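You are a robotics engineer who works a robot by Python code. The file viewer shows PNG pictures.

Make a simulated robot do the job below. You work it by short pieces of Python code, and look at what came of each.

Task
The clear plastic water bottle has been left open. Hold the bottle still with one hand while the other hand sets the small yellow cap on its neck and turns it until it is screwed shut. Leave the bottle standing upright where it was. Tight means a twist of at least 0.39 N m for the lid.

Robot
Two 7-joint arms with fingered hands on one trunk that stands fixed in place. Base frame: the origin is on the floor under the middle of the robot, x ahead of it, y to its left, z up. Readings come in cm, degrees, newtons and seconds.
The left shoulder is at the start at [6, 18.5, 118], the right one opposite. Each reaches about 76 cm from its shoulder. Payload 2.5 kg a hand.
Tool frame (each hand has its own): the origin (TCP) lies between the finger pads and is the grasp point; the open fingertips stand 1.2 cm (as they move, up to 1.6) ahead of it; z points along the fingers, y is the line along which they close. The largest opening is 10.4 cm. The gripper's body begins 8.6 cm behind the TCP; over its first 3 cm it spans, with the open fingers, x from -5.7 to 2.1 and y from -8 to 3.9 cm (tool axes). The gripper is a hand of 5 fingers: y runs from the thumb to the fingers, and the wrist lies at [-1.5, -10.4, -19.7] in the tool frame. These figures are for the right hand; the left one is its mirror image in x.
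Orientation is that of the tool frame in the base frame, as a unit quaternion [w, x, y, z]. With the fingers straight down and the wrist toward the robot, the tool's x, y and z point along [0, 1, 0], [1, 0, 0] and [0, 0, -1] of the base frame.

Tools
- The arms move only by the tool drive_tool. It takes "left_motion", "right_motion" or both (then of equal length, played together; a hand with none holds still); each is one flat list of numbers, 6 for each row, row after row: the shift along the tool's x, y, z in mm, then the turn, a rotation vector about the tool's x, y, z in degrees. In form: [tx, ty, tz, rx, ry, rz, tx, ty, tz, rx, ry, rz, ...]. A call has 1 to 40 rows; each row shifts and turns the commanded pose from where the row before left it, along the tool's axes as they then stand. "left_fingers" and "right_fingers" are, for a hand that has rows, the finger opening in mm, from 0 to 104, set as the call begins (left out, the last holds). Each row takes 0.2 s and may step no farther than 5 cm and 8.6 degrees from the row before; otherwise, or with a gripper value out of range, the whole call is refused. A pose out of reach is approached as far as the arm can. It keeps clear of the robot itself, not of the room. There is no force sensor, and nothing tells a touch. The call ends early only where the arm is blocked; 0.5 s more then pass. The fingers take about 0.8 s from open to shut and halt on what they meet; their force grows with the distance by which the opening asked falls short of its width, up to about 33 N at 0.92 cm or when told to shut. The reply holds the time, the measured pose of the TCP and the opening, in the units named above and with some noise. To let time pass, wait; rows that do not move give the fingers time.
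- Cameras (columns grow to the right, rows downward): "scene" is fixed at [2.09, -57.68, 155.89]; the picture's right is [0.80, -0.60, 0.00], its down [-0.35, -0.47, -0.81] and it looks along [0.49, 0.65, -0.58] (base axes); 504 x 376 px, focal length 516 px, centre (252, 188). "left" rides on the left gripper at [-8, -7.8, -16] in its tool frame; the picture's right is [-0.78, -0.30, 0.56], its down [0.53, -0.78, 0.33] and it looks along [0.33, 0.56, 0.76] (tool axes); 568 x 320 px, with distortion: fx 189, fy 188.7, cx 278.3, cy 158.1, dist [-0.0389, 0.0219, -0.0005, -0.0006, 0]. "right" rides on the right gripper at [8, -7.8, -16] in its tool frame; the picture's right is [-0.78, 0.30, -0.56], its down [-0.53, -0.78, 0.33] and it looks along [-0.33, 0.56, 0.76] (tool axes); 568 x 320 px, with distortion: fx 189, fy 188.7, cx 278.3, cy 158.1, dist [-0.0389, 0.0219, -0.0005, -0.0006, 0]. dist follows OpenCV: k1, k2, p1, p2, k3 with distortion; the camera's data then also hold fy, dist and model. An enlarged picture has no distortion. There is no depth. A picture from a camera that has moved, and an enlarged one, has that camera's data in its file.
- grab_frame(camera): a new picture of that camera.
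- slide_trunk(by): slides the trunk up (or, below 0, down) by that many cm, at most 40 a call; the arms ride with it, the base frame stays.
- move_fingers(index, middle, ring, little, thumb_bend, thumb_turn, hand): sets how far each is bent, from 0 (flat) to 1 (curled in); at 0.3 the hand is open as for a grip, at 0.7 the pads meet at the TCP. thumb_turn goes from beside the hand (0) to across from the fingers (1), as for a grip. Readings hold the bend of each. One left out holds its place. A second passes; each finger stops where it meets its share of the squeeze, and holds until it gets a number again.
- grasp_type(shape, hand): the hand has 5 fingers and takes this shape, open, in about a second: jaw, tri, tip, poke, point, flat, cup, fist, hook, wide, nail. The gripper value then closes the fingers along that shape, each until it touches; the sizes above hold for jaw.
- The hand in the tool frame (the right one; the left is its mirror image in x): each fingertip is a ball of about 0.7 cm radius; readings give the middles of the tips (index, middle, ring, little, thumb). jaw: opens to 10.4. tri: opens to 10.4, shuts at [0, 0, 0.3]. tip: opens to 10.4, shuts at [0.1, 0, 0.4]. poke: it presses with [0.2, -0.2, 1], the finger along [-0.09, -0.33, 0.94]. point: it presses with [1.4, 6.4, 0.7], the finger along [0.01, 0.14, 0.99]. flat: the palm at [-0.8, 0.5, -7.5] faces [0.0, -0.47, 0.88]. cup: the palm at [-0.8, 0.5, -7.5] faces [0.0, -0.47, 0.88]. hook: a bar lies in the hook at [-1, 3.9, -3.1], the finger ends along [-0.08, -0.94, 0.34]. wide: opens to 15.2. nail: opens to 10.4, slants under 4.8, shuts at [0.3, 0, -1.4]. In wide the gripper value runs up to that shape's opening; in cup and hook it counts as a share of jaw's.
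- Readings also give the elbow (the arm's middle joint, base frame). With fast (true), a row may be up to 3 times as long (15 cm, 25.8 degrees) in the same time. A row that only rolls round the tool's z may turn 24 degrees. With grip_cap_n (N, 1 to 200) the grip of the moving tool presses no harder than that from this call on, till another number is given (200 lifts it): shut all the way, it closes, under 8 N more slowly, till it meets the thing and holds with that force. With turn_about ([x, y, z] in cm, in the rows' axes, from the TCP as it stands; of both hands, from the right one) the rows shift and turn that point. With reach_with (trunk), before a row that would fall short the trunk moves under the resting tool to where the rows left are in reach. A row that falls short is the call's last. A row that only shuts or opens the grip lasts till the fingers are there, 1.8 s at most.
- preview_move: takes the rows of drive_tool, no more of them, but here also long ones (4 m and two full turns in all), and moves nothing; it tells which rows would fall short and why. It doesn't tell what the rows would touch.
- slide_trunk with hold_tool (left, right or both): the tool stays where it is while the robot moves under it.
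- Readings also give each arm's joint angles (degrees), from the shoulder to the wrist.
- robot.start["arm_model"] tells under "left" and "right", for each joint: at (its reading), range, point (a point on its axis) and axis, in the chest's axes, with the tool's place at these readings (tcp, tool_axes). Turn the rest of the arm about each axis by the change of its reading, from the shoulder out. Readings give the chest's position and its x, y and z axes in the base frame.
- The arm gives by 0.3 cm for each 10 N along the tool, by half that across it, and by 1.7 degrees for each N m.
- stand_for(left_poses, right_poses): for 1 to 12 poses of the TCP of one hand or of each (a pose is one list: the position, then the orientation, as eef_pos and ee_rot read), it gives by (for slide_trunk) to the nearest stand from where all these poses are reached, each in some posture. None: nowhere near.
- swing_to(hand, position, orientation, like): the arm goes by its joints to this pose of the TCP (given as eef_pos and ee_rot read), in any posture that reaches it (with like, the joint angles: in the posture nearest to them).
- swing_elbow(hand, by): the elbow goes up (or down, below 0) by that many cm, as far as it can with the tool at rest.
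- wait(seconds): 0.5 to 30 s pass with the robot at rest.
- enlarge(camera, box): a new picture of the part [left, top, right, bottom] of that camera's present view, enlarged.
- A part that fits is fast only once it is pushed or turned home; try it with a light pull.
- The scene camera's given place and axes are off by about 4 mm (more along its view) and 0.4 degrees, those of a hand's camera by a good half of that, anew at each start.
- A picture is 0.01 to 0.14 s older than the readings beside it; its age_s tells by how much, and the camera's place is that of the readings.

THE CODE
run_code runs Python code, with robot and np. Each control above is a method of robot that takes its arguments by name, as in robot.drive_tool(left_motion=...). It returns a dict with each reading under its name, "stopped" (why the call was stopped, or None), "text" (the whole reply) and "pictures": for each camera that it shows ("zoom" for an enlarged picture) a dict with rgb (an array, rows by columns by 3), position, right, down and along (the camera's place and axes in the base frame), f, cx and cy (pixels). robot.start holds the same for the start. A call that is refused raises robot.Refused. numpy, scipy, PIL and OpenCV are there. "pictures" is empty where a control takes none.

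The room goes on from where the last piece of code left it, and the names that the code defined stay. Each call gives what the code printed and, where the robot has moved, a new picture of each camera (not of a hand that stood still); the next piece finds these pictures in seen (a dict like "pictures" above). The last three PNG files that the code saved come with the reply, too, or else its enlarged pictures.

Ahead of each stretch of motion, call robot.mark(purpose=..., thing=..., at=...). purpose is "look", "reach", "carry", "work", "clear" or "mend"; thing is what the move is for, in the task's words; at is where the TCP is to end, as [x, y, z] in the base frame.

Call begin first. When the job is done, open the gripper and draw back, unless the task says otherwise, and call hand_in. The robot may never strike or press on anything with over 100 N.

Request:
begin()

```text
The code runs in /workdir/runs/start0.
clock: 0.0
left_eef_pos: [52.78, 4.44, 122.59]
left_ee_rot: [0.0, 0.707, 0.707, -0.001]
left_gripper_width: 10.35
left_shape: jaw
left_bend: [0.3, 0.3, 0.3, 0.3, 0.3, 0.97]
left_fingertips: [[-0.54, 5.79, 0.35], [1.11, 5.9, 0.37], [2.85, 6.08, 0.06], [4.3, 5.61, -1.98], [0.06, -5.91, 0.18]]
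left_joint angles: [99.0, 8.5, -45.0, 70.6, 46.9, -112.9, 41.5]
left_elbow: [32.67, 21.13, 123.62]
right_eef_pos: [43.02, -34.41, 122.03]
right_ee_rot: [0.001, 0.707, 0.707, 0.0]
right_gripper_width: 10.34
right_shape: jaw
right_bend: [0.3, 0.3, 0.3, 0.3, 0.3, 0.97]
right_fingertips: [[0.52, 5.83, 0.35], [-1.12, 5.92, 0.33], [-2.79, 5.89, -0.06], [-4.25, 5.75, -1.89], [0.02, -5.91, 0.16]]
right_joint angles: [89.3, 60.9, -31.0, 92.3, -108.0, 114.5, -161.7]
right_elbow: [19.96, -41.43, 119.57]
trunk travel left (down, up): [-57.5, 36.5]
chest position: [0.11, 0.02, 117.94]
chest axes: [[1.0, 0.0, 0.0], [0.0, 1.0, 0.0], [0.0, 0.0, 1.0]]
at 0 s; pictures: scene, right, left
```

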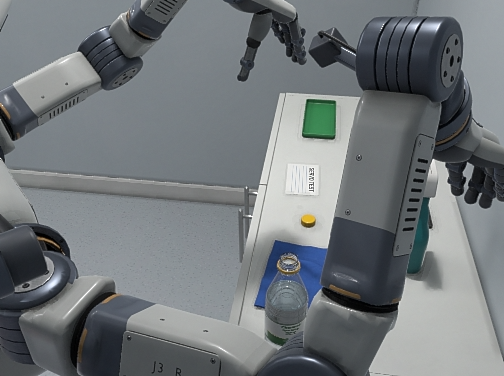

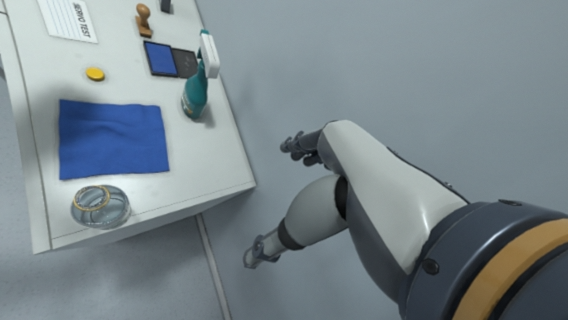

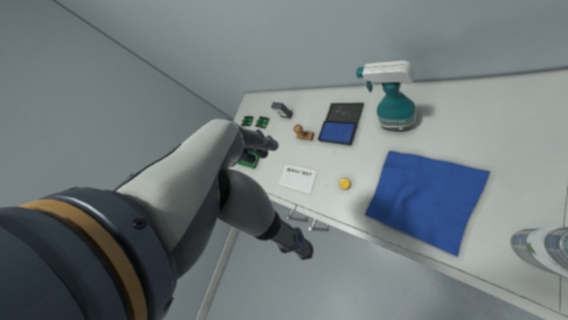

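```python
import json
print(robot.start.keys())
for k,v in robot.start.items():
    if k not in('pictures',):
        print(k, v)
for k,p in robot.start['pictures'].items():
    print(k,{a:(b if a!='rgb' else b.shape) for a,b in p.items()})
z=robot.enlarge(camera='scene',box=[240,200,360,360])
z2=robot.enlarge(camera='right',box=[40,50,200,250])
z3=robot.enlarge(camera='left',box=[320,150,568,300])
```

```text
dict_keys(['stopped', 'text', 'clock', 'left_eef_pos', 'left_ee_rot', 'left_gripper_width', 'left_shape', 'left_bend', 'left_fingertips', 'left_joint angles', 'left_elbow', 'right_eef_pos', 'right_ee_rot', 'right_gripper_width', 'right_shape', 'right_bend', 'right_fingertips', 'right_joint angles', 'right_elbow', 'trunk travel left (down, up)', 'chest position', 'chest axes', 'pictures', 'arm_model'])
stopped None
text clock: 0.0
left_eef_pos: [52.78, 4.44, 122.59]
left_ee_rot: [0.0, 0.707, 0.707, -0.001]
left_gripper_width: 10.35
left_shape: jaw
left_bend: [0.3, 0.3, 0.3, 0.3, 0.3, 0.97]
left_fingertips: [[-0.54, 5.79, 0.35], [1.11, 5.9, 0.37], [2.85, 6.08, 0.06], [4.3, 5.61, -1.98], [0.06, -5.91, 0.18]]
left_joint angles: [99.0, 8.5, -45.0, 70.6, 46.9, -112.9, 41.5]
left_elbow: [32.67, 21.13, 123.62]
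right_eef_pos: [43.02, -34.41, 122.03]
right_ee_rot: [0.001, 0.707, 0.707, 0.0]
right_gripper_width: 10.34
right_shape: jaw
right_bend: [0.3, 0.3, 0.3, 0.3, 0.3, 0.97]
right_fingertips: [[0.52, 5.83, 0.35], [-1.12, 5.92, 0.33], [-2.79, 5.89, -0.06], [-4.25, 5.75, -1.89], [0.02, -5.91, 0.16]]
right_joint angles: [89.3, 60.9, -31.0, 92.3, -108.0, 114.5, -161.7]
right_elbow: [19.96, -41.43, 119.57]
trunk travel left (down, up): [-57.5, 36.5]
chest position: [0.11, 0.02, 117.94]
chest axes: [[1.0, 0.0, 0.0], [0.0, 1.0, 0.0], [0.0, 0.0, 1.0]]
clock 0.0
left_eef_pos [52.78, 4.44, 122.59]
left_ee_rot [0.0, 0.707, 0.707, -0.001]
left_gripper_width 10.35
left_shape jaw
left_bend [0.3, 0.3, 0.3, 0.3, 0.3, 0.97]
left_fingertips [[-0.54, 5.79, 0.35], [1.11, 5.9, 0.37], [2.85, 6.08, 0.06], [4.3, 5.61, -1.98], [0.06, -5.91, 0.18]]
left_joint angles [99.0, 8.5, -45.0, 70.6, 46.9, -112.9, 41.5]
left_elbow [32.67, 21.13, 123.62]
right_eef_pos [43.02, -34.41, 122.03]
right_ee_rot [0.001, 0.707, 0.707, 0.0]
right_gripper_width 10.34
right_shape jaw
right_bend [0.3, 0.3, 0.3, 0.3, 0.3, 0.97]
right_fingertips [[0.52, 5.83, 0.35], [-1.12, 5.92, 0.33], [-2.79, 5.89, -0.06], [-4.25, 5.75, -1.89], [0.02, -5.91, 0.16]]
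right_joint angles [89.3, 60.9, -31.0, 92.3, -108.0, 114.5, -161.7]
right_elbow [19.96, -41.43, 119.57]
trunk travel left (down, up) [-57.5, 36.5]
chest position [0.11, 0.02, 117.94]
chest axes [[1.0, 0.0, 0.0], [0.0, 1.0, 0.0], [0.0, 0.0, 1.0]]
arm_model {'left': {'at': [98.96, 8.46, -44.97, 70.64, 46.91, -112.9, 41.55], 'range': [[-66.0, 170.0], [-23.0, 147.0], [-147.0, 147.0], [2.0, 144.0], [-164.0, 164.0], [-115.0, 115.0], [-172.0, 172.0]], 'point': [[6.0, 12.62, 0.0], [6.0, 18.5, 0.0], [13.91, 19.69, 1.25], [32.37, 21.07, 5.59], [36.85, 16.73, 11.44], [42.45, 5.93, 24.27], [45.76, 5.93, 19.88]], 'axis': [[0.0, -1.0, 0.0], [-0.1558, 0.0, 0.9878], [-0.977, -0.1471, -0.1541], [0.2129, -0.6997, -0.682], [-0.3169, 0.6108, -0.7256], [-0.5295, -0.7486, -0.3989], [-0.6016, -0.0001, 0.7988]], 'slides': [False, False, False, False, False, False, False], 'tcp': [52.89, 4.44, 4.55], 'tool_axes': [[-0.0003, 1.0, -0.0001], [1.0, 0.0003, -0.0003], [-0.0003, -0.0001, -1.0]]}, 'right': {'at': [89.3, 60.89, -31.03, 92.35, -107.96, 114.49, -161.66], 'range': [[-66.0, 170.0], [-23.0, 147.0], [-147.0, 147.0], [2.0, 144.0], [-164.0, 164.0], [-115.0, 115.0], [-172.0, 172.0]], 'point': [[6.0, -12.62, 0.0], [6.0, -18.5, 0.0], [9.94, -25.58, -0.05], [20.05, -41.59, 1.54], [24.73, -40.93, 8.68], [32.52, -35.87, 23.72], [35.83, -35.87, 19.33]], 'axis': [[0.0, -1.0, 0.0], [-0.0121, 0.0, -0.9999], [0.4864, -0.8737, -0.0059], [-0.7424, -0.4168, 0.5246], [0.4405, 0.2864, 0.8509], [-0.2513, 0.9492, -0.1893], [0.6018, 0.0, -0.7987]], 'slides': [False, False, False, False, False, False, False], 'tcp': [42.96, -34.37, 4.0], 'tool_axes': [[0.0, 1.0, 0.0], [1.0, 0.0, 0.0], [0.0, 0.0, -1.0]]}}
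scene {'position': array([  2.09, -57.68, 155.89]), 'right': array([ 0.8, -0.6,  0. ]), 'down': array([-0.3506, -0.4674, -0.8115]), 'along': array([ 0.4869,  0.6492, -0.5843]), 'f': 516.5, 'cx': 252.0, 'cy': 188.0, 'age_s': 0.066, 'rgb': (376, 504, 3)}
right {'position': array([ 35.05, -26.36, 137.92]), 'right': array([ 0.2963, -0.7758,  0.5572]), 'down': array([-0.7766, -0.5353, -0.3323]), 'along': array([ 0.556 , -0.3342, -0.761 ]), 'f': 189.0, 'cx': 278.3, 'cy': 158.1, 'fy': 188.7, 'dist': array([-0.0389,  0.0219, -0.0005, -0.0006,  0.    ]), 'model': 'radial', 'age_s': 0.043, 'rgb': (320, 568, 3)}
left {'position': array([ 45.12,  -3.62, 138.54]), 'right': array([-0.295 , -0.7765, -0.5568]), 'down': array([-0.7773,  0.534 , -0.3327]), 'along': array([ 0.5557,  0.3346, -0.7611]), 'f': 189.0, 'cx': 278.3, 'cy': 158.1, 'fy': 188.7, 'dist': array([-0.0389,  0.0219, -0.0005, -0.0006,  0.    ]), 'model': 'radial', 'age_s': 0.036, 'rgb': (320, 568, 3)}
at 0 s; pictures: 002_zoom.png, 003_zoom.png, 004_zoom.png
```

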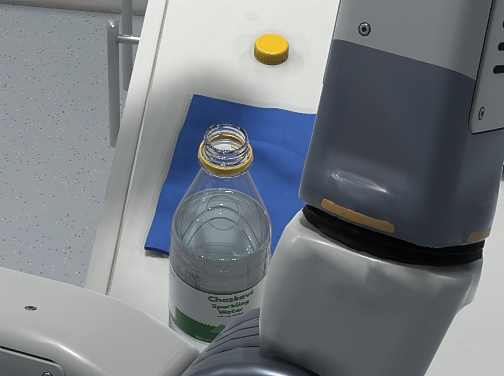

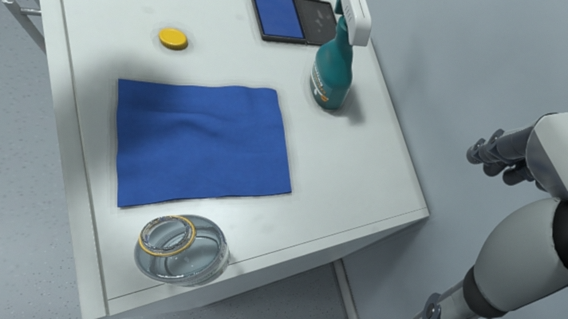

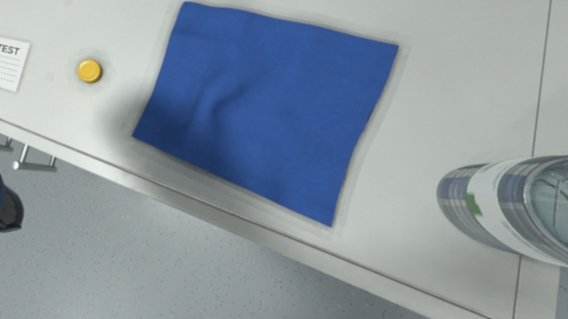

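```python
from PIL import Image
import cv2
from scipy.spatial.transform import Rotation as Rot
def meta(p): return {a:b for a,b in p.items() if a!='rgb'}
def zoom(cam,box,name=None):
    r=robot.enlarge(camera=cam,box=box)
    p=r['pictures']['zoom']
    if name: Image.fromarray(p['rgb']).save(name)
    return p
def ray(p,u,v):
    if 'dist' in p and p.get('dist') is not None and np.any(np.array(p['dist'])!=0):
        K=np.array([[p['f'],0,p['cx']],[0,p.get('fy',p['f']),p['cy']],[0,0,1.]])
        x,y=cv2.undistortPoints(np.array([[[u,v]]],float),K,np.array(p['dist'],float))[0,0]
    else:
        x=(u-p['cx'])/p['f']; y=(v-p['cy'])/p.get('fy',p['f'])
    d=np.array(p['along'])+x*np.array(p['right'])+y*np.array(p['down'])
    return np.array(p['position'],float), d/np.linalg.norm(d)
def tri(rays):
    A=np.zeros((3,3));b=np.zeros(3)
    for o,d in rays:
        M=np.eye(3)-np.outer(d,d);A+=M;b+=M@o
    X=np.linalg.solve(A,b)
    return X,[round(float(np.linalg.norm(np.cross(X-o,d))),2) for o,d in rays]
def onz(p,u,v,z):
    o,d=ray(p,u,v); return o+d*(z-o[2])/d[2]
def proj(p,X):
    X=np.atleast_2d(np.array(X,float))-np.array(p['position'])
    c=np.stack([X@np.array(p['right']),X@np.array(p['down']),X@np.array(p['along'])],1)
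    K=np.array([[p['f'],0,p['cx']],[0,p.get('fy',p['f']),p['cy']],[0,0,1.]])
    dist=np.array(p['dist'],float) if p.get('dist') is not None else np.zeros(5)
    return cv2.projectPoints(c,np.zeros(3),np.zeros(3),K,dist)[0][:,0]
sc=zoom('scene',[268,200,352,263],'a.png')
sn=zoom('scene',[248,238,332,301],'b.png')
rc=zoom('right',[55,50,150,103],'c.png')
for p in (sc,sn,rc): print(meta(p))
```

```text
{'position': array([  2.09, -57.68, 155.89]), 'right': array([ 0.8, -0.6,  0. ]), 'down': array([-0.3506, -0.4674, -0.8115]), 'along': array([ 0.4869,  0.6492, -0.5843]), 'f': 3082.8, 'cx': -94.2, 'cy': -71.6, 'age_s': 0.066}
{'position': array([  2.09, -57.68, 155.89]), 'right': array([ 0.8, -0.6,  0. ]), 'down': array([-0.3506, -0.4674, -0.8115]), 'along': array([ 0.4869,  0.6492, -0.5843]), 'f': 3082.8, 'cx': 25.2, 'cy': -298.4, 'age_s': 0.066}
{'position': array([ 35.05, -26.36, 137.92]), 'right': array([ 0.2963, -0.7758,  0.5572]), 'down': array([-0.7766, -0.5353, -0.3323]), 'along': array([ 0.556 , -0.3342, -0.761 ]), 'f': 1107.3, 'cx': 1323.3, 'cy': 643.9, 'age_s': 0.043}
at 0 s; pictures: a.png, b.png, c.png
```

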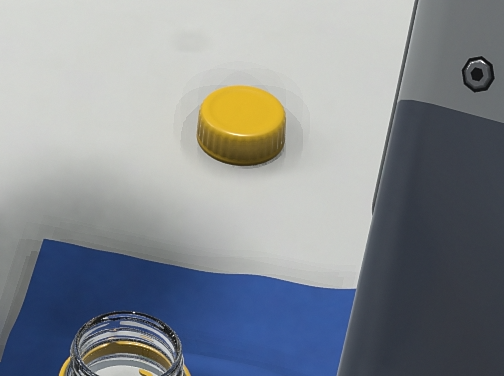

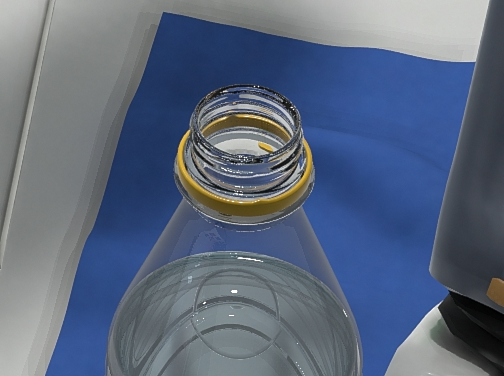

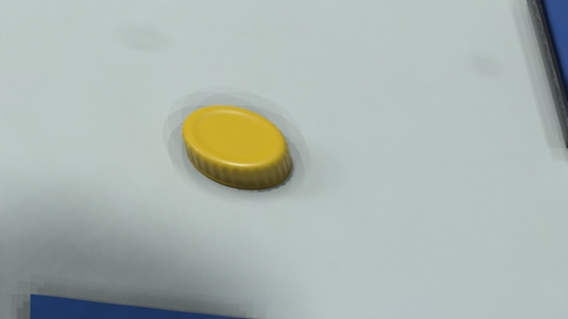

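```python
rn=zoom('right',[55,177,150,231],'d.png')
lc=zoom('left',[300,157,395,211],'e.png')
lb=zoom('left',[470,210,568,290],'f.png')
for p in (rn,lc,lb): print(meta(p))
```

```text
{'position': array([ 35.05, -26.36, 137.92]), 'right': array([ 0.2963, -0.7758,  0.5572]), 'down': array([-0.7766, -0.5353, -0.3323]), 'along': array([ 0.556 , -0.3342, -0.761 ]), 'f': 1093.9, 'cx': 1312.0, 'cy': -111.3, 'age_s': 0.043}
{'position': array([ 45.12,  -3.62, 138.54]), 'right': array([-0.295 , -0.7765, -0.5568]), 'down': array([-0.7773,  0.534 , -0.3327]), 'along': array([ 0.5557,  0.3346, -0.7611]), 'f': 1098.9, 'cx': -123.7, 'cy': 6.2, 'age_s': 0.036}
{'position': array([ 45.12,  -3.62, 138.54]), 'right': array([-0.295 , -0.7765, -0.5568]), 'down': array([-0.7773,  0.534 , -0.3327]), 'along': array([ 0.5557,  0.3346, -0.7611]), 'f': 729.6, 'cx': -575.0, 'cy': -196.6, 'age_s': 0.036}
at 0 s; pictures: d.png, e.png, f.png
```

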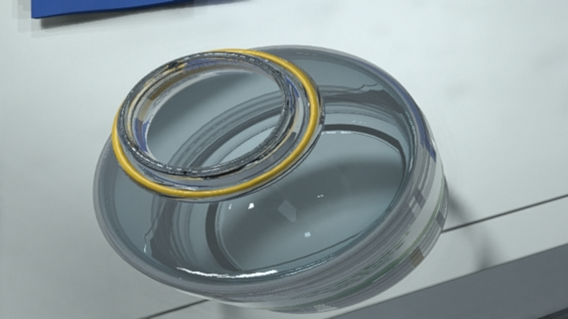

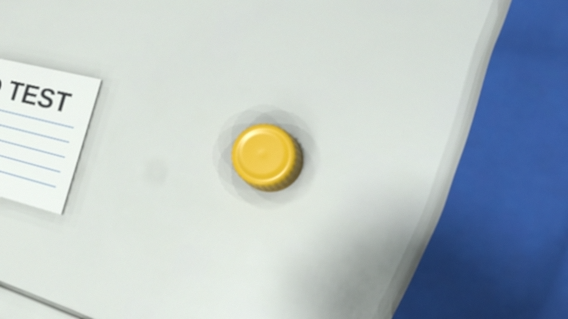

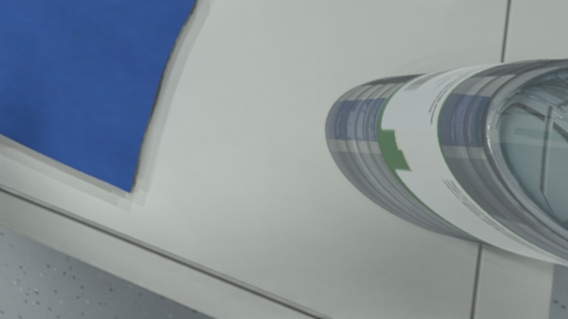

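```python
cap,e=tri([ray(sc,241.5,111),ray(rc,234,136),ray(lc,263,153)]);print('cap top',cap,e)
for a,b in [((sc,241.5,111),(rc,234,136)),((sc,241.5,111),(lc,263,153)),((rc,234,136),(lc,263,153))]:
    print(tri([ray(*a),ray(*b)]))
neck,e=tri([ray(sn,246,123),ray(rn,207,114)]);print('neck',neck,e)
ring,e=tri([ray(sn,245,165),ray(rn,216,124)]);print('ring',ring,e)
print('cloth corner',tri([ray(sc,44,239),ray(rc,31,294),ray(lb,0,0)][:2]))
S=robot.start['pictures']
print('cloth corner near',tri([ray(lb,132,192),ray(rn,32,17),ray(S['scene'],254.5,305)]))
# sizes
def size(p,X,px): return px*((np.array(X)-p['position'])@p['along'])/p['f']
print('cap dia',size(sc,cap,89),'neck dia',size(sn,neck,112),'ring',size(sn,ring,137),'body',size(sn,neck-[0,0,8],255))
```

```text
cap top [62.89505756  3.43468333 86.49880713] [0.08, 0.31, 0.34]
(array([62.78312465,  3.55136099, 86.4149545 ]), [0.15, 0.15])
(array([63.08981881,  3.39075572, 86.37263029]), [0.18, 0.18])
(array([62.763071  ,  3.3312003 , 86.88303773]), [0.32, 0.32])
neck [ 37.37501161 -18.82108865 106.30595086] [0.21, 0.21]
ring [ 37.39122405 -18.78363945 104.9400972 ] [0.25, 0.25]
cloth corner (array([53.32548138,  3.0368462 , 85.77760656]), [0.17, 0.17])
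cloth corner near (array([39.64555318, -8.23676583, 85.73725545]), [0.36, 0.42, 0.08])
cap dia 3.170687328324638 neck dia 2.593258394742725 ring 3.209008197318375 body 6.290946060529337
at 0 s; pictures: none, as the robot has not moved
```

```python
def topview(p,z,xr=(15,115),yr=(-50,50),s=7):
    xs=np.arange(xr[1],xr[0],-1/s); ys=np.arange(yr[1],yr[0],-1/s)
    Xg,Yg=np.meshgrid(xs,ys,indexing='ij')
    P=np.stack([Xg.ravel(),Yg.ravel(),np.full(Xg.size,z)],1)
    c=P-p['position']; dep=c@p['along']; r2=((c@p['right'])**2+(c@p['down'])**2)/dep**2
    uv=proj(p,P); uv[(dep<1)|(r2>5)]=-10
    im=cv2.remap(p['rgb'],uv[:,0].reshape(Xg.shape).astype('f4'),uv[:,1].reshape(Xg.shape).astype('f4'),cv2.INTER_CUBIC)
    im=np.ascontiguousarray(im)
    for x in range(int(xr[0]//10*10+10),xr[1],10):
        r=int((xr[1]-x)*s); cv2.line(im,(0,r),(im.shape[1],r),(255,0,0),1); cv2.putText(im,str(x),(2,r-2),0,0.4,(255,0,0))
    for y in range(int(yr[0]//10*10+10),yr[1],10):
        c_=int((yr[1]-y)*s); cv2.line(im,(c_,0),(c_,im.shape[0]),(255,0,0),1); cv2.putText(im,str(y),(c_+2,12),0,0.4,(255,0,0))
    return im
for k in S: Image.fromarray(topview(S[k],85.2)).save(f'top_{k}.png')
```

```text
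at 0 s; pictures: top_scene.png, top_right.png, top_left.png
```

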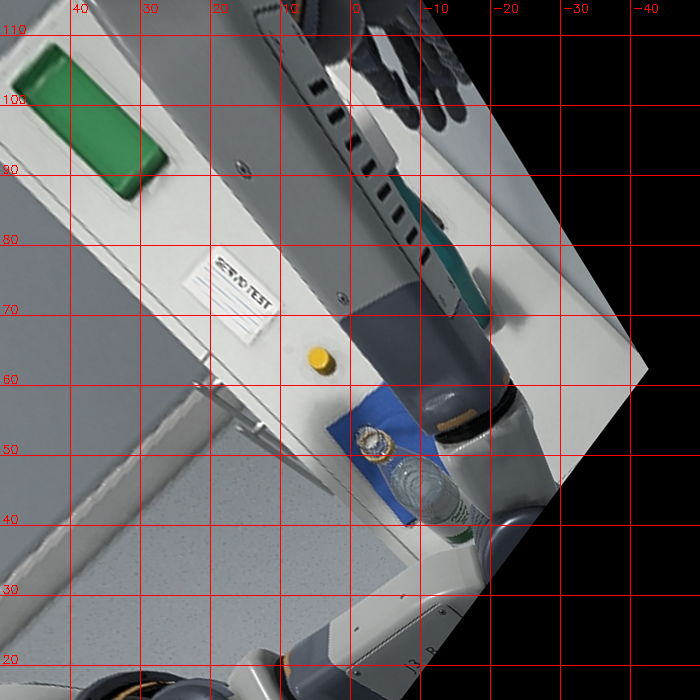

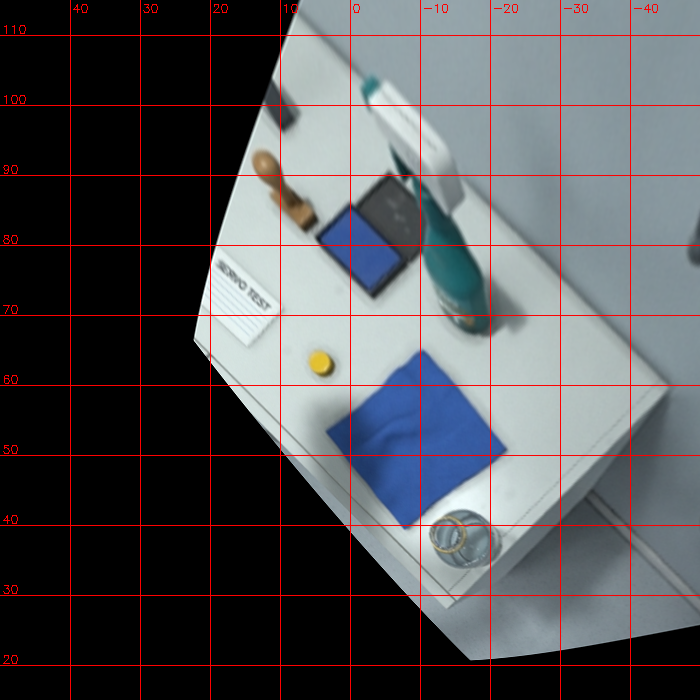

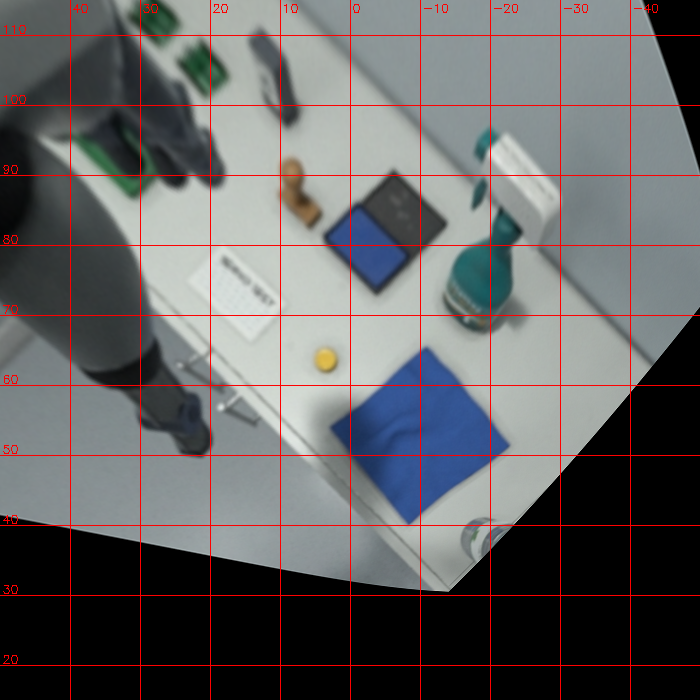

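```python
from scipy.optimize import least_squares
AM=robot.start['arm_model']
def fk(side,q,chest=np.array([0,0,118.])):
    m=AM[side]; R=np.eye(3); t=np.zeros(3); pts=[]
    for i in range(7):
        a=np.array(m['axis'][i]);a=a/np.linalg.norm(a); p=np.array(m['point'][i])
        pts.append(R@p+t+chest)
        Ri=Rot.from_rotvec(a*np.radians(q[i]-m['at'][i])).as_matrix()
        t=t+R@(p-Ri@p); R=R@Ri
    return R@np.array(m['tcp'])+t+chest, R@np.array(m['tool_axes']).T, pts
def ik(side,P,Rm,q0,cz=118.,w=0.003):
    lo=np.array(AM[side]['range'])[:,0]+2; hi=np.array(AM[side]['range'])[:,1]-2
    q0=np.clip(q0,lo+.01,hi-.01)
    def f(q):
        p,R,_=fk(side,q,np.array([0,0,cz]))
        return np.r_[p-P,Rot.from_matrix(R@Rm.T).as_rotvec()*20,w*(q-q0)]
    s=least_squares(f,q0,bounds=(lo,hi),max_nfev=60)
    return s.x,np.linalg.norm(s.fun[:6])
def Rdown(yaw):
    y=np.array([np.cos(np.radians(yaw)),np.sin(np.radians(yaw)),0]); z=np.array([0,0,-1.]); return np.stack([np.cross(y,z),y,z],1)
def Rside(yaw,pitch=0):
    z=np.array([np.cos(np.radians(yaw)),np.sin(np.radians(yaw)),0]); x=np.array([0,0,1.])
    R=np.stack([x,np.cross(z,x),z],1)
    return R@Rot.from_euler('y',-pitch,degrees=True).as_matrix()
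def quat(R):
    q=Rot.from_matrix(R).as_quat(); return [q[3],q[0],q[1],q[2]]
def mat(q): return Rot.from_quat([q[1],q[2],q[3],q[0]]).as_matrix()
np.set_printoptions(precision=2,suppress=True,linewidth=160)
qL=np.array(AM['left']['at']); qR=np.array(AM['right']['at'])
p,R,pts=fk('left',qL); print(p,R,np.array(pts))
print(np.linalg.norm(pts[3]-pts[1]),np.linalg.norm(pts[5]-pts[3]))
for cz in (118,124,130,136):
    print('chest',cz)
    for sgn in (1,-1):
        q=qL.copy()
        for yaw in range(0,sgn*250,sgn*15):
            q,e=ik('left',np.array([37.4,-18.8,107]),Rdown(yaw),q,cz)
            if e>0.3: print('  fail',yaw,round(e,2),q);break
            if yaw%45==0: print('  ',yaw,q.round(),fk('left',q,np.array([0,0,cz]))[2][3].round())
```

```text
[ 52.89   4.44 122.55] [[-0.  1. -0.]
 [ 1.  0. -0.]
 [-0. -0. -1.]] [[  6.    12.62 118.  ]
 [  6.    18.5  118.  ]
 [ 13.91  19.69 119.25]
 [ 32.37  21.07 123.59]
 [ 36.85  16.73 129.44]
 [ 42.45   5.93 142.27]
 [ 45.76   5.93 137.88]]
27.078218183625005 26.072368515345904
chest 118
   0 [  89.  -21.  -71.   83.   47. -113.   88.] [ 31.   7. 118.]
  fail 15 0.67 [112.37 -21.   -89.72  77.26  77.57 -99.67 110.36]
   0 [  89.  -21.  -71.   83.   47. -113.   88.] [ 31.   7. 118.]
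   -45 [ 84.  -7. -67.  94.  57. -90.  47.] [ 33.  13. 116.]
   -90 [ 80.  -6. -59.  79.  80. -83. -10.] [ 32.  14. 115.]
   -135 [ 90. -21. -59.  40. 101. -99. -69.] [ 31.   7. 119.]
  fail -150 1.33 [101.97 -21.   -89.31  34.19 136.42 -95.47 -89.45]
chest 124
   0 [  75.  -21.  -73.   86.   33. -113.   86.] [ 30.   7. 118.]
  fail 15 0.77 [  97.25  -21.    -89.77   80.59   63.18 -102.94  112.63]
   0 [  75.  -21.  -73.   86.   33. -113.   86.] [ 30.   7. 118.]
   -45 [ 73.  -6. -70.  96.  47. -88.  46.] [ 32.  14. 117.]
   -90 [ 72.  -5. -62.  82.  74. -79. -12.] [ 32.  15. 117.]
   -135 [ 79. -20. -57.  45.  92. -96. -71.] [ 31.   8. 120.]
  fail -150 0.98 [ 93.58 -21.   -89.1   35.71 129.14 -91.88 -91.41]
chest 130
   0 [  65.  -19.  -78.   86.   25. -108.   86.] [ 29.   8. 120.]
  fail 15 0.77 [  81.01  -21.    -89.81   80.47   46.75 -105.47  110.6 ]
   0 [  65.  -19.  -78.   86.   25. -108.   86.] [ 29.   8. 120.]
   -45 [ 67.  -4. -76.  96.  41. -81.  47.] [ 31.  15. 120.]
   -90 [ 67.  -2. -70.  82.  72. -70. -14.] [ 31.  16. 120.]
   -135 [ 73. -19. -64.  45.  92. -90. -75.] [ 30.   8. 124.]
  fail -150 0.99 [ 85.24 -21.   -89.28  35.73 122.23 -88.11 -94.23]
chest 136
   0 [  58.  -18.  -83.   82.   19. -102.   87.] [ 27.   8. 123.]
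  fail 15 0.66 [  66.    -21.    -89.86   76.87   30.75 -104.42  106.22]
   0 [  58.  -18.  -83.   82.   19. -102.   87.] [ 27.   8. 123.]
   -45 [ 63.  -2. -84.  93.  36. -73.  49.] [ 30.  16. 124.]
   -90 [ 65.  -0. -78.  79.  73. -60. -17.] [ 31.  16. 125.]
   -135 [ 69. -19. -71.  39.  95. -84. -82.] [ 30.   8. 128.]
  fail -150 1.36 [ 77.13 -21.   -89.59  34.32 115.81 -83.94 -97.94]
at 0 s; pictures: none, as the robot has not moved
```

```python
for cz in (124,136,144):
    print('chest',cz)
    q0,e=ik('right',np.array([37.4,-18.8,107]),Rdown(45),np.array([60,30,-70,90,30,-90,0.]),cz); print(q0,e)
    for sgn in (1,-1):
        q=q0.copy()
        for yaw in range(45,sgn*300,sgn*15):
            q,e=ik('right',np.array([37.4,-18.8,107]),Rdown(yaw),q,cz)
            if e>0.3: print('  fail',yaw,round(e,2),q);break
            if yaw%45==0: print('  ',yaw,q.round(),fk('right',q,np.array([0,0,cz]))[2][3].round())
rng=np.random.default_rng(0)
def allik(side,P,Rm,cz,n=12):
    rg=np.array(AM[side]['range']); out=[]
    for i in range(n):
        q,e=ik(side,np.array(P),Rm,rng.uniform(rg[:,0],rg[:,1])*0.7,cz)
        if e<0.2: out.append(q)
    return out
for yaw in (45,70,90,110):
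    print('side yaw',yaw)
    for q in allik('right',[37.4,-18.8,96],Rside(yaw),122,8): print('  ',q.round(),fk('right',q,np.array([0,0,122]))[2][3].round())
```

```text
chest 124
[ 60.23  79.11 -51.16 128.34  89.97 -63.84   2.77] 0.004681874037795649
   45 [ 60.  79. -51. 128.  90. -64.   3.] [ 12. -45. 122.]
   90 [ 62.  66. -49. 107. 112. -84. -51.] [ 18. -42. 119.]
   135 [  70.   48.  -54.   89.  115. -112.  -86.] [ 24. -37. 118.]
   180 [ 101.   39. -100.   84.  126. -113. -131.] [ 28. -34. 128.]
   225 [ 111.   31. -114.   95.  116. -113. -166.] [ 29. -31. 132.]
  fail 240 1.29 [ 111.3    31.87 -111.3   104.39  108.94 -113.   -170.  ]
   45 [ 60.  79. -51. 128.  90. -64.   3.] [ 12. -45. 122.]
   0 [ 63.  69. -53. 142.  59. -90.  65.] [ 16. -43. 120.]
   -45 [  97.   51.  -90.  135.   66. -113.  123.] [ 24. -38. 126.]
   -90 [ 112.   35. -109.  115.   94. -113.  165.] [ 28. -33. 132.]
  fail -135 2.48 [ 129.56   16.39 -145.     89.44  135.43  -96.35  170.  ]
chest 136
[ 47.64  77.67 -65.79 124.73  71.67 -43.68   2.26] 0.004542703418408372
   45 [ 48.  78. -66. 125.  72. -44.   2.] [ 12. -44. 132.]
   90 [ 52.  66. -62. 104. 106. -67. -63.] [ 16. -42. 129.]
   135 [  61.   49.  -66.   86.  108.  -97. -100.] [ 23. -38. 127.]
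   180 [  71.   38.  -79.   81.  101. -113. -133.] [ 27. -33. 129.]
   225 [  83.   33.  -99.   92.   93. -113. -163.] [ 30. -31. 133.]
  fail 240 0.61 [  87.74   31.77 -106.45   99.51   89.95 -109.63 -170.  ]
   45 [ 48.  78. -66. 125.  72. -44.   2.] [ 12. -44. 132.]
   0 [ 41.  69. -62. 137.  31. -74.  70.] [ 14. -43. 128.]
   -45 [  56.   49.  -77.  131.   32. -113.  116.] [ 22. -38. 126.]
   -90 [  84.   36. -103.  112.   71. -113.  168.] [ 29. -33. 133.]
  fail -105 1.79 [  83.28   34.88 -100.44  102.02   78.94 -113.    170.  ]
chest 144
[ 38.41  71.27 -70.19 115.46  61.18 -33.62   1.93] 0.004387855675888979
   45 [ 38.  71. -70. 115.  61. -34.   2.] [ 13. -43. 136.]
   90 [ 44.  61. -65.  95. 103. -59. -72.] [ 17. -41. 134.]
   135 [  54.   45.  -70.   77.  103.  -90. -109.] [ 23. -36. 133.]
   180 [  62.   33.  -80.   72.   93. -106. -140.] [ 27. -32. 133.]
   225 [  67.   30.  -92.   83.   78. -111. -168.] [ 28. -30. 134.]
  fail 240 0.87 [  86.66   24.35 -122.87   91.94   89.77  -92.44 -170.  ]
   45 [ 38.  71. -70. 115.  61. -34.   2.] [ 13. -43. 136.]
   0 [ 22.  62. -57. 127.  15. -66.  68.] [ 12. -41. 131.]
   -45 [  22.   40.  -53.  122.    4. -107.   97.] [ 15. -34. 124.]
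   -90 [  63.   34.  -94.  103.   52. -113.  162.] [ 27. -32. 133.]
  fail -105 0.64 [  63.8    32.08  -91.8    95.51   60.97 -113.    170.  ]
side yaw 45
   [  37.   70. -110.  120.  103.   76.   43.] [ 12. -43. 113.]
   [-40.  15.   7. 120. -18.  12. 123.] [ -9. -26. 101.]
   [ -31.   56.  -26.  120.  -94.  -44. -140.] [ -1. -40. 108.]
   [  26.   71.  -97.  120.  -79.  -73. -138.] [ 10. -43. 112.]
side yaw 70
   [  20.   78.  -80.  107. -113.  -51. -102.] [  9. -45. 115.]
   [-31.  30.  11. 107. 138. -36. -19.] [ -4. -32. 101.]
   [-10.  74. -46. 107.  58.  43.  83.] [  6. -44. 113.]
   [ 17.  78. -77. 107.  66.  50.  78.] [  9. -44. 115.]
   [-31.  30.  11. 107. -42.  36. 161.] [ -4. -32. 101.]
   [  5. -21.  63. 107.  76. -98.   0.] [  9. -10.  96.]
   [-27.  17.  20. 107. 119. -46.  -7.] [ -4. -27.  98.]
side yaw 90
   [   7.   -3.   51.   91.   83. -104.    3.] [ 10. -18.  95.]
   [-11.  20.  23.  91. 113. -74.  -1.] [  3. -28.  97.]
   [  54.   74. -110.   91.   43.   58.  107.] [ 13. -44. 116.]
   [ 23.  74. -73.  91.  30.  53. 115.] [ 10. -44. 114.]
   [ -4.   9.  35.  91.  99. -87.   2.] [  6. -24.  95.]
   [  14.   -8.   61.   91.   74. -113.    1.] [ 13. -16.  96.]
side yaw 110
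   [ 30.  63. -66.  71.   0.  70. 141.] [ 14. -42. 110.]
   [  9.  52. -25.  71. -28.  74. 158.] [ 11. -39. 105.]
   [  5.  39.  -2.  71. -49.  83. 169.] [ 10. -35. 101.]
   [  53.   64. -101.   71. -162.  -72.  -50.] [ 17. -42. 114.]
   [  53.   64. -101.   71. -162.  -72.  -50.] [ 17. -42. 114.]
   [ 17.  58. -43.  71. -14.  71. 149.] [ 12. -41. 108.]
   [  53.   64. -101.   71. -162.  -72.  -50.] [ 17. -42. 114.]
at 0 s; pictures: none, as the robot has not moved
```

```python
def circ(C,r,n=60,R=np.eye(3)):
    a=np.linspace(0,2*np.pi,n); return np.array(C)+(R@np.stack([r*np.cos(a),r*np.sin(a),0*a])).T
def overlay(p,curves,name,s=2):
    im=cv2.resize(p['rgb'],None,fx=s,fy=s,interpolation=cv2.INTER_CUBIC)
    for X,col in curves:
        uv=(proj(p,X)+0.5)*s-0.5
        if len(uv)==1: cv2.circle(im,tuple(np.round(uv[0]).astype(int)),3,col,-1)
        else: cv2.polylines(im,[np.round(uv*16).astype(np.int32)],False,col,1,cv2.LINE_AA,4)
    Image.fromarray(im).save(name)
sb=zoom('scene',[215,245,360,353])
cur=[(circ([37.4,-18.8,z],3.2),c) for z,c in [(85.3,(255,0,0)),(90,(0,255,0)),(95,(255,255,0)),(99,(255,0,255))]]+[(circ([37.4,-18.8,106.3],1.3),(255,0,0))]
overlay(sb,cur,'a.png');overlay(lb,cur,'b.png');overlay(rn,cur,'c.png')
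```

```text
at 0 s; pictures: a.png, b.png, c.png
```

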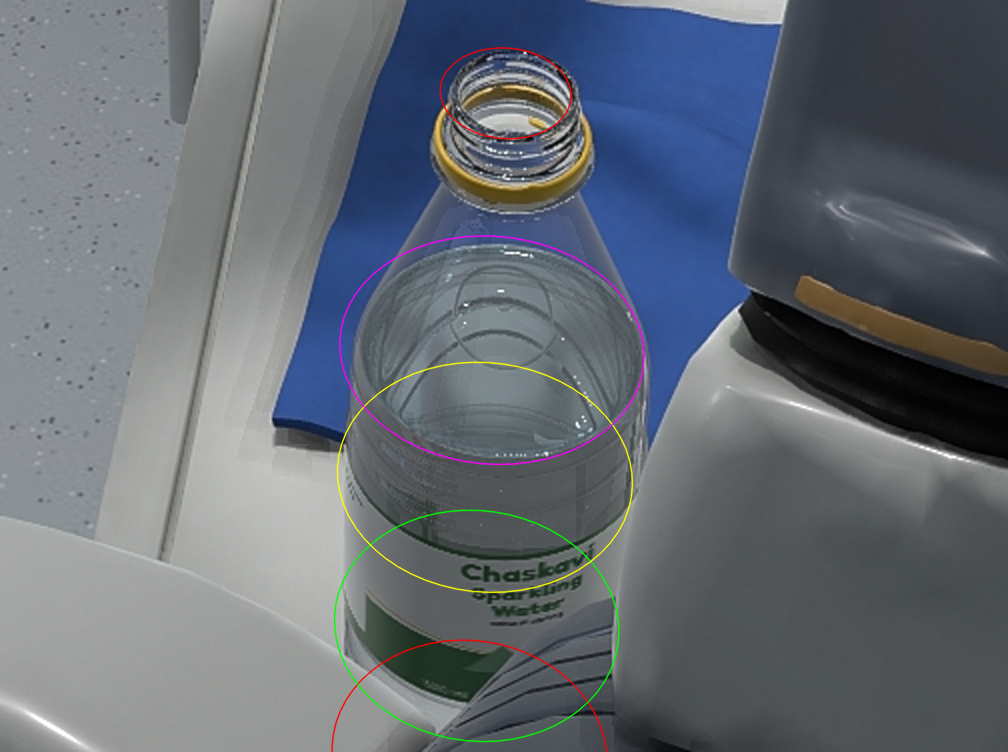

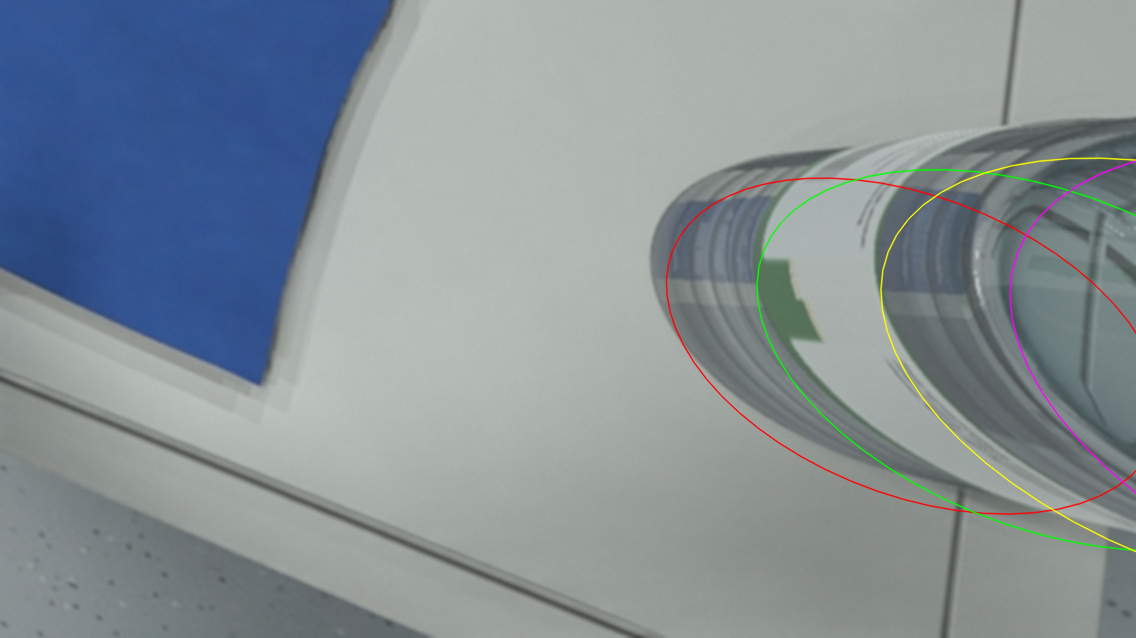

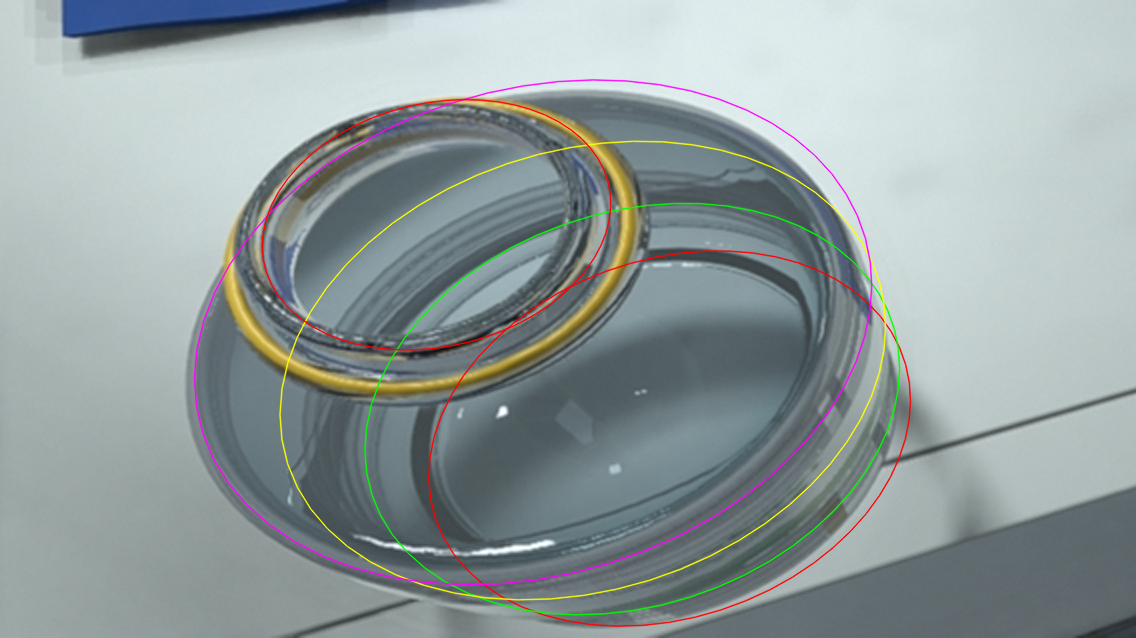

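```python
from scipy.spatial.transform import Slerp
from scipy.interpolate import CubicSpline
cmd={s:(np.array(robot.start[s+'_eef_pos']),mat(robot.start[s+'_ee_rot'])) for s in('left','right')}
cmd['left']=(np.array([52.84,4.44,122.56]),Rdown(0)); cmd['right']=(np.array([43.0,-34.39,122.01]),Rdown(0))
def ease(n,k=0.25):
    t=(np.arange(n)+0.5)/n; v=np.minimum(1,np.minimum(t,1-t)/k); return np.cumsum(v)/v.sum()
def path(start,P,R,n,via=None,k=0.25):
    P0,R0=start; s=ease(n,k); rv=Rot.from_matrix(R0.T@R).as_rotvec(); P=np.array(P,float); out=[]
    for a in s:
        p=P0+(P-P0)*a if via is None else (1-a)**2*P0+2*a*(1-a)*np.array(via)+a*a*P
        out.append((p,R0@Rot.from_rotvec(rv*a).as_matrix()))
    return out
def rows(start,poses):
    P0,R0=start; out=[]
    for P,R in poses:
        out+=list(R0.T@(P-P0)*10)+list(Rot.from_matrix(R0.T@R).as_rotvec(degrees=True)); P0,R0=P,R
    return [round(float(x),3) for x in out]
last=robot.start
def show(r,sides=('left','right')):
    print('t',r['clock'],'stopped',r['stopped'])
    for s in sides:
        P=np.array(r[s+'_eef_pos']);R=mat(r[s+'_ee_rot'])
        print(s,P,'err',P-cmd[s][0],'rot err',Rot.from_matrix(R@cmd[s][1].T).as_rotvec(degrees=True),'w',r[s+'_gripper_width'],'q',r[s+'_joint angles'],'elbow',r[s+'_elbow'])
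    print('chest',r['chest position'])
def go(L=None,Rr=None,preview=False,**kw):
    global last
    a={}
    if L is not None: a['left_motion']=rows(cmd['left'],L)
    if Rr is not None: a['right_motion']=rows(cmd['right'],Rr)
    if preview:
        r=robot.preview_move(**a); print(r['text']); return r
    r=robot.drive_tool(**a,**kw); last=r
    if L is not None: cmd['left']=L[-1]
    if Rr is not None: cmd['right']=Rr[-1]
    show(r); 
    extra=[l for l in r['text'].split('\n') if not any(l.startswith(k) for k in('left_','right_','chest','clock','trunk'))]
    print(extra)
    return r
Lp=path(cmd['left'],[62.8,3.2,91.5],Rdown(-5),15,via=[62,3.3,106])
Rp=path(cmd['right'],[37.1,-28.0,95.5],Rside(88),15,via=[38,-35,100])
print(np.abs(np.array(rows(cmd['right'],Rp)).reshape(-1,6)).max(0))
go(Lp,Rp,preview=True);
```

```text
[11.2   7.37 31.84  0.14  7.99  0.14]
right hand would fall short: row 11, 12, 13 (row 11: joint 1, 7 at its end (1 is at the shoulder); short by 1.6 cm and 7.0 degrees; another posture of the arm reaches the last pose; with reach_with the robot looks for a place from which the rows are in reach)
left fingertips at the last pose, as now bent (base frame): [[68.6, 2.1, 91.2], [68.8, 3.8, 91.1], [69.1, 5.5, 91.5], [68.9, 7.0, 93.4], [57.0, 3.7, 91.3]]
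right fingertips at the last pose, as now bent (base frame): [[42.9, -27.9, 96.1], [43.0, -27.8, 94.4], [43.0, -28.2, 92.7], [42.7, -30.1, 91.2], [31.2, -27.6, 95.5]]
at 0 s; pictures: scene
```

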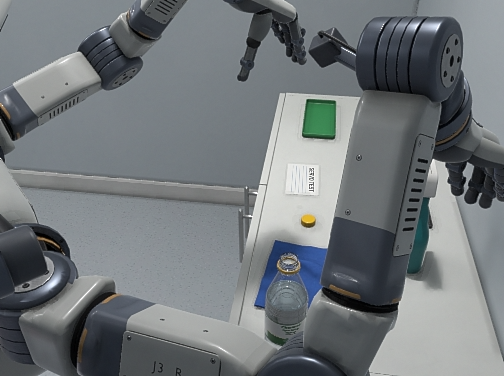

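```python
handpts=np.array([[x,y,z] for x in(-5.8,2.4) for y in(-6.8,7.4) for z in(1.1,-12.9)]+[[8,-7.8,-16],[0,0,0]])
def checkswing(q0,q1,side='right',cz=118,verbose=True):
    md=99;mz=999
    for a in np.linspace(0,1,11):
        q=q0+(q1-q0)*a; p,R,pts=fk(side,q,np.array([0,0,cz]))
        H=p+handpts@R.T
        d=np.hypot(np.hypot(H[:,0]-37.4,H[:,1]+18.8),np.maximum(0,H[:,2]-106.3)).min()
        md=min(md,d);mz=min(mz,H[:,2].min())
        if verbose: print('   ',round(a,1),p.round(),'z',R[:,2].round(1),'wrist',pts[5].round(),'elb',pts[3].round(),round(d,1),'wall',round(73.5-((H[:,0]-H[:,1])*.707).max(),1))
    return md,mz
for yaw in(60,70,80):
    Rg=Rside(yaw); Pp=np.array([37.4,-18.8,95.5])-9*Rg[:,2]
    for seed in ([20,70,-70,100,-120,-50,-100],[-10,50,-20,100,-150,-40,-70],[-10,50,-20,100,30,40,110]):
        q,e=ik('right',Pp,Rg,np.array(seed,float))
        q2,e2=ik('right',Pp+9.5*Rg[:,2],Rg,q)
        print(yaw,Pp,q.round(),round(e,2),'->',q2.round(),checkswing(qR,q,verbose=False))
Rg=Rside(70); Pp=np.array([37.4,-18.8,95.5])-9*Rg[:,2]
q,e=ik('right',Pp,Rg,np.array([20,70,-70,100,-120,-50,-100.]));checkswing(qR,q)
```

```text
60 [ 32.9  -26.59  95.5 ] [  10.   94.  -82.  114. -107.  -66. -103.] 0.0 -> [  16.   82.  -78.  121.  -93.  -53. -122.] (np.float64(0.9251138073165733), np.float64(86.71919170199658))
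60 [ 32.9  -26.59  95.5 ] [ -25.   95.  -49.  114. -104.  -69. -104.] 0.01 -> [ -13.   79.  -45.  121.  -97.  -47. -122.] (np.float64(2.0591074722313016), np.float64(86.61150942802311))
60 [ 32.9  -26.59  95.5 ] [-25.  95. -49. 114.  76.  69.  76.] 0.01 -> [-13.  79. -45. 121.  83.  47.  58.] (np.float64(1.4456225030418983), np.float64(89.69547133988884))
70 [ 34.32 -27.26  95.5 ] [  13.   92.  -77.  104. -121.  -62.  -86.] 0.0 -> [  17.   83.  -74.  115. -110.  -47. -104.] (np.float64(4.895901108497643), np.float64(87.51290376249257))
70 [ 34.32 -27.26  95.5 ] [ -23.   94.  -43.  104. -119.  -64.  -87.] 0.0 -> [ -14.   80.  -40.  115. -115.  -42. -101.] (np.float64(5.826101063745051), np.float64(87.25866663244392))
70 [ 34.32 -27.26  95.5 ] [-23.  94. -43. 104.  61.  64.  93.] 0.0 -> [-14.  80. -40. 115.  65.  42.  79.] (np.float64(1.9854096181672505), np.float64(89.69615459960991))
80 [ 35.84 -27.66  95.5 ] [  18.   88.  -73.   93. -137.  -62.  -68.] 0.0 -> [  19.   82.  -71.  107. -130.  -45.  -83.] (np.float64(6.108333462213654), np.float64(88.59176226170449))
80 [ 35.84 -27.66  95.5 ] [ -26.   86.  -27.   93. -141.  -60.  -66.] 0.0 -> [ -18.   76.  -28.  107. -144.  -39.  -73.] (np.float64(7.134613843495608), np.float64(88.68006897818442))
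80 [ 35.84 -27.66  95.5 ] [-26.  86. -27.  93.  39.  60. 114.] 0.0 -> [-18.  76. -28. 107.  36.  39. 107.] (np.float64(1.9950019208342635), np.float64(89.09529983025763))
    0.0 [ 43. -34. 122.] z [ 0.  0. -1.] wrist [ 33. -36. 142.] elb [ 20. -42. 120.] 19.7 wall 9.5
    0.1 [ 48. -34. 118.] z [ 0.1  0.1 -1. ] wrist [ 36. -36. 137.] elb [ 19. -42. 118.] 16.5 wall 6.0
    0.2 [ 52. -33. 114.] z [ 0.2  0.2 -1. ] wrist [ 38. -36. 131.] elb [ 18. -43. 116.] 15.4 wall 3.4
    0.3 [ 55. -33. 110.] z [ 0.3  0.3 -0.9] wrist [ 39. -37. 125.] elb [ 16. -43. 115.] 15.7 wall 1.9
    0.4 [ 56. -32. 106.] z [ 0.4  0.4 -0.9] wrist [ 39. -37. 119.] elb [ 14. -44. 114.] 16.1 wall 1.7
    0.5 [ 56. -31. 102.] z [ 0.4  0.5 -0.8] wrist [ 38. -38. 113.] elb [ 13. -44. 114.] 15.1 wall 2.5
    0.6 [ 54. -30.  98.] z [ 0.4  0.6 -0.7] wrist [ 36. -39. 108.] elb [ 11. -45. 114.] 12.7 wall 3.9
    0.7 [ 50. -28.  96.] z [ 0.4  0.7 -0.5] wrist [ 32. -39. 103.] elb [ 10. -45. 114.] 8.9 wall 6.3
    0.8 [ 46. -27.  94.] z [ 0.4  0.8 -0.4] wrist [ 28. -40.  99.] elb [  8. -45. 115.] 4.9 wall 9.6
    0.9 [ 40. -27.  94.] z [ 0.4  0.9 -0.2] wrist [ 23. -41.  96.] elb [  7. -45. 116.] 5.1 wall 13.4
    1.0 [ 34. -27.  95.] z [ 0.3  0.9 -0. ] wrist [ 18. -42.  94.] elb [  7. -46. 117.] 9.0 wall 17.8
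at 0 s; pictures: none, as the robot has not moved
```

```python
def pathR(start,P,R,n,via,dy=0,pw=1,k=0.2):
    P0,R0=start; s=ease(n,k); rv=Rot.from_matrix(R0.T@R).as_rotvec(); P=np.array(P,float); out=[]
    for a in s:
        p=(1-a)**2*P0+2*a*(1-a)*np.array(via)+a*a*P
        b=a**pw
        out.append((p,Rot.from_euler('z',dy*np.sin(np.pi*b),degrees=True).as_matrix()@R0@Rot.from_rotvec(rv*b).as_matrix()))
    return out
def track(side,q,poses,cz=118):
    Q=[]
    for P,R in poses:
        q,e=ik(side,P,R,q,cz); Q.append(np.r_[q,e])
    return np.array(Q)
for yaw in (65,80):
  for dy in(-30,-15,0,15,30):
    Rg=Rside(yaw); Pp=np.array([37.4,-18.8,95.5])-9*Rg[:,2]
    Rp=pathR(cmd['right'],Pp,Rg,20,[38,-35,102],dy)
    r=robot.preview_move(right_motion=rows(cmd['right'],Rp))
    Q=track('right',qR,Rp)
    print(yaw,dy,r['text'].split('\n')[0][:150]); print('     ',Q[-1].round(),Q[:,7].max().round(2),np.abs(np.diff(Q,axis=0)).max().round())
```

```text
65 -30 every row is in reach
      [  81.   96. -145.  109. -119.  -58.  -92.    0.] 0.01 28.0
65 -15 right hand would fall short: row 16, 17, 18, 19 (row 16: joint 2, 7 at its end (1 is at the shoulder); short by 1.1 cm and 4.0 degrees; another postur
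      [ 135.  145. -145.  116.  -54.   39. -170.    4.] 3.98 17.0
65 0 right hand would fall short: row 16, 17, 18, 19 (row 16: joint 2, 7 at its end (1 is at the shoulder); short by 1.3 cm and 5.0 degrees; another postur
      [ 135.  145. -145.  116.  -54.   39. -170.    4.] 3.98 21.0
65 15 right hand would fall short: row 16, 17, 18, 19 (row 16: joint 2, 7 at its end (1 is at the shoulder); short by 1.5 cm and 7.0 degrees; another postur
      [ 135.  145. -145.  116.  -54.   39. -170.    4.] 3.98 80.0
65 30 right hand would fall short: row 6, 7, 8 (row 6: joint 7 at its end (1 is at the shoulder); short by 0.9 cm and 3.0 degrees; another posture of the ar
      [  -3.   -8.   66.  109.  -90.   95. -169.    0.] 2.61 25.0
80 -30 right hand would fall short: row 17, 18, 19 (row 17: joint 2, 7 at its end (1 is at the shoulder); short by 1.1 cm and 6.0 degrees; another posture of
      [  41.   88.  -98.   93. -136.  -63.  -69.    0.] 0.01 16.0
80 -15 right hand would fall short: row 16, 17, 18, 19 (row 16: joint 2, 7 at its end (1 is at the shoulder); short by 0.3 cm and 1.0 degrees; another postur
      [ 155.  145. -145.   99.  -57.   66. -170.    3.] 3.12 23.0
80 0 right hand would fall short: row 16, 17, 18, 19 (row 16: joint 2, 7 at its end (1 is at the shoulder); short by 0.5 cm and 2.0 degrees; another postur
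      [ 155.  145. -145.   99.  -57.   66. -170.    3.] 3.12 31.0
80 15 right hand would fall short: row 7, 8, 9, 10, 11, 12 (row 7: joint 7 at its end (1 is at the shoulder); short by 1.9 cm and 5.0 degrees; another postu
      [   3.    7.   58.   93.  -87.  101. -170.    0.] 0.64 31.0
80 30 right hand would fall short: row 5, 6, 7, 8, 10 (row 5: joint 7 at its end (1 is at the shoulder); short by 0.7 cm and 2.0 degrees; another posture of
      [   5.    5.   60.   93.  -89.  103. -170.    0.] 3.8 21.0
at 0 s; pictures: scene
```

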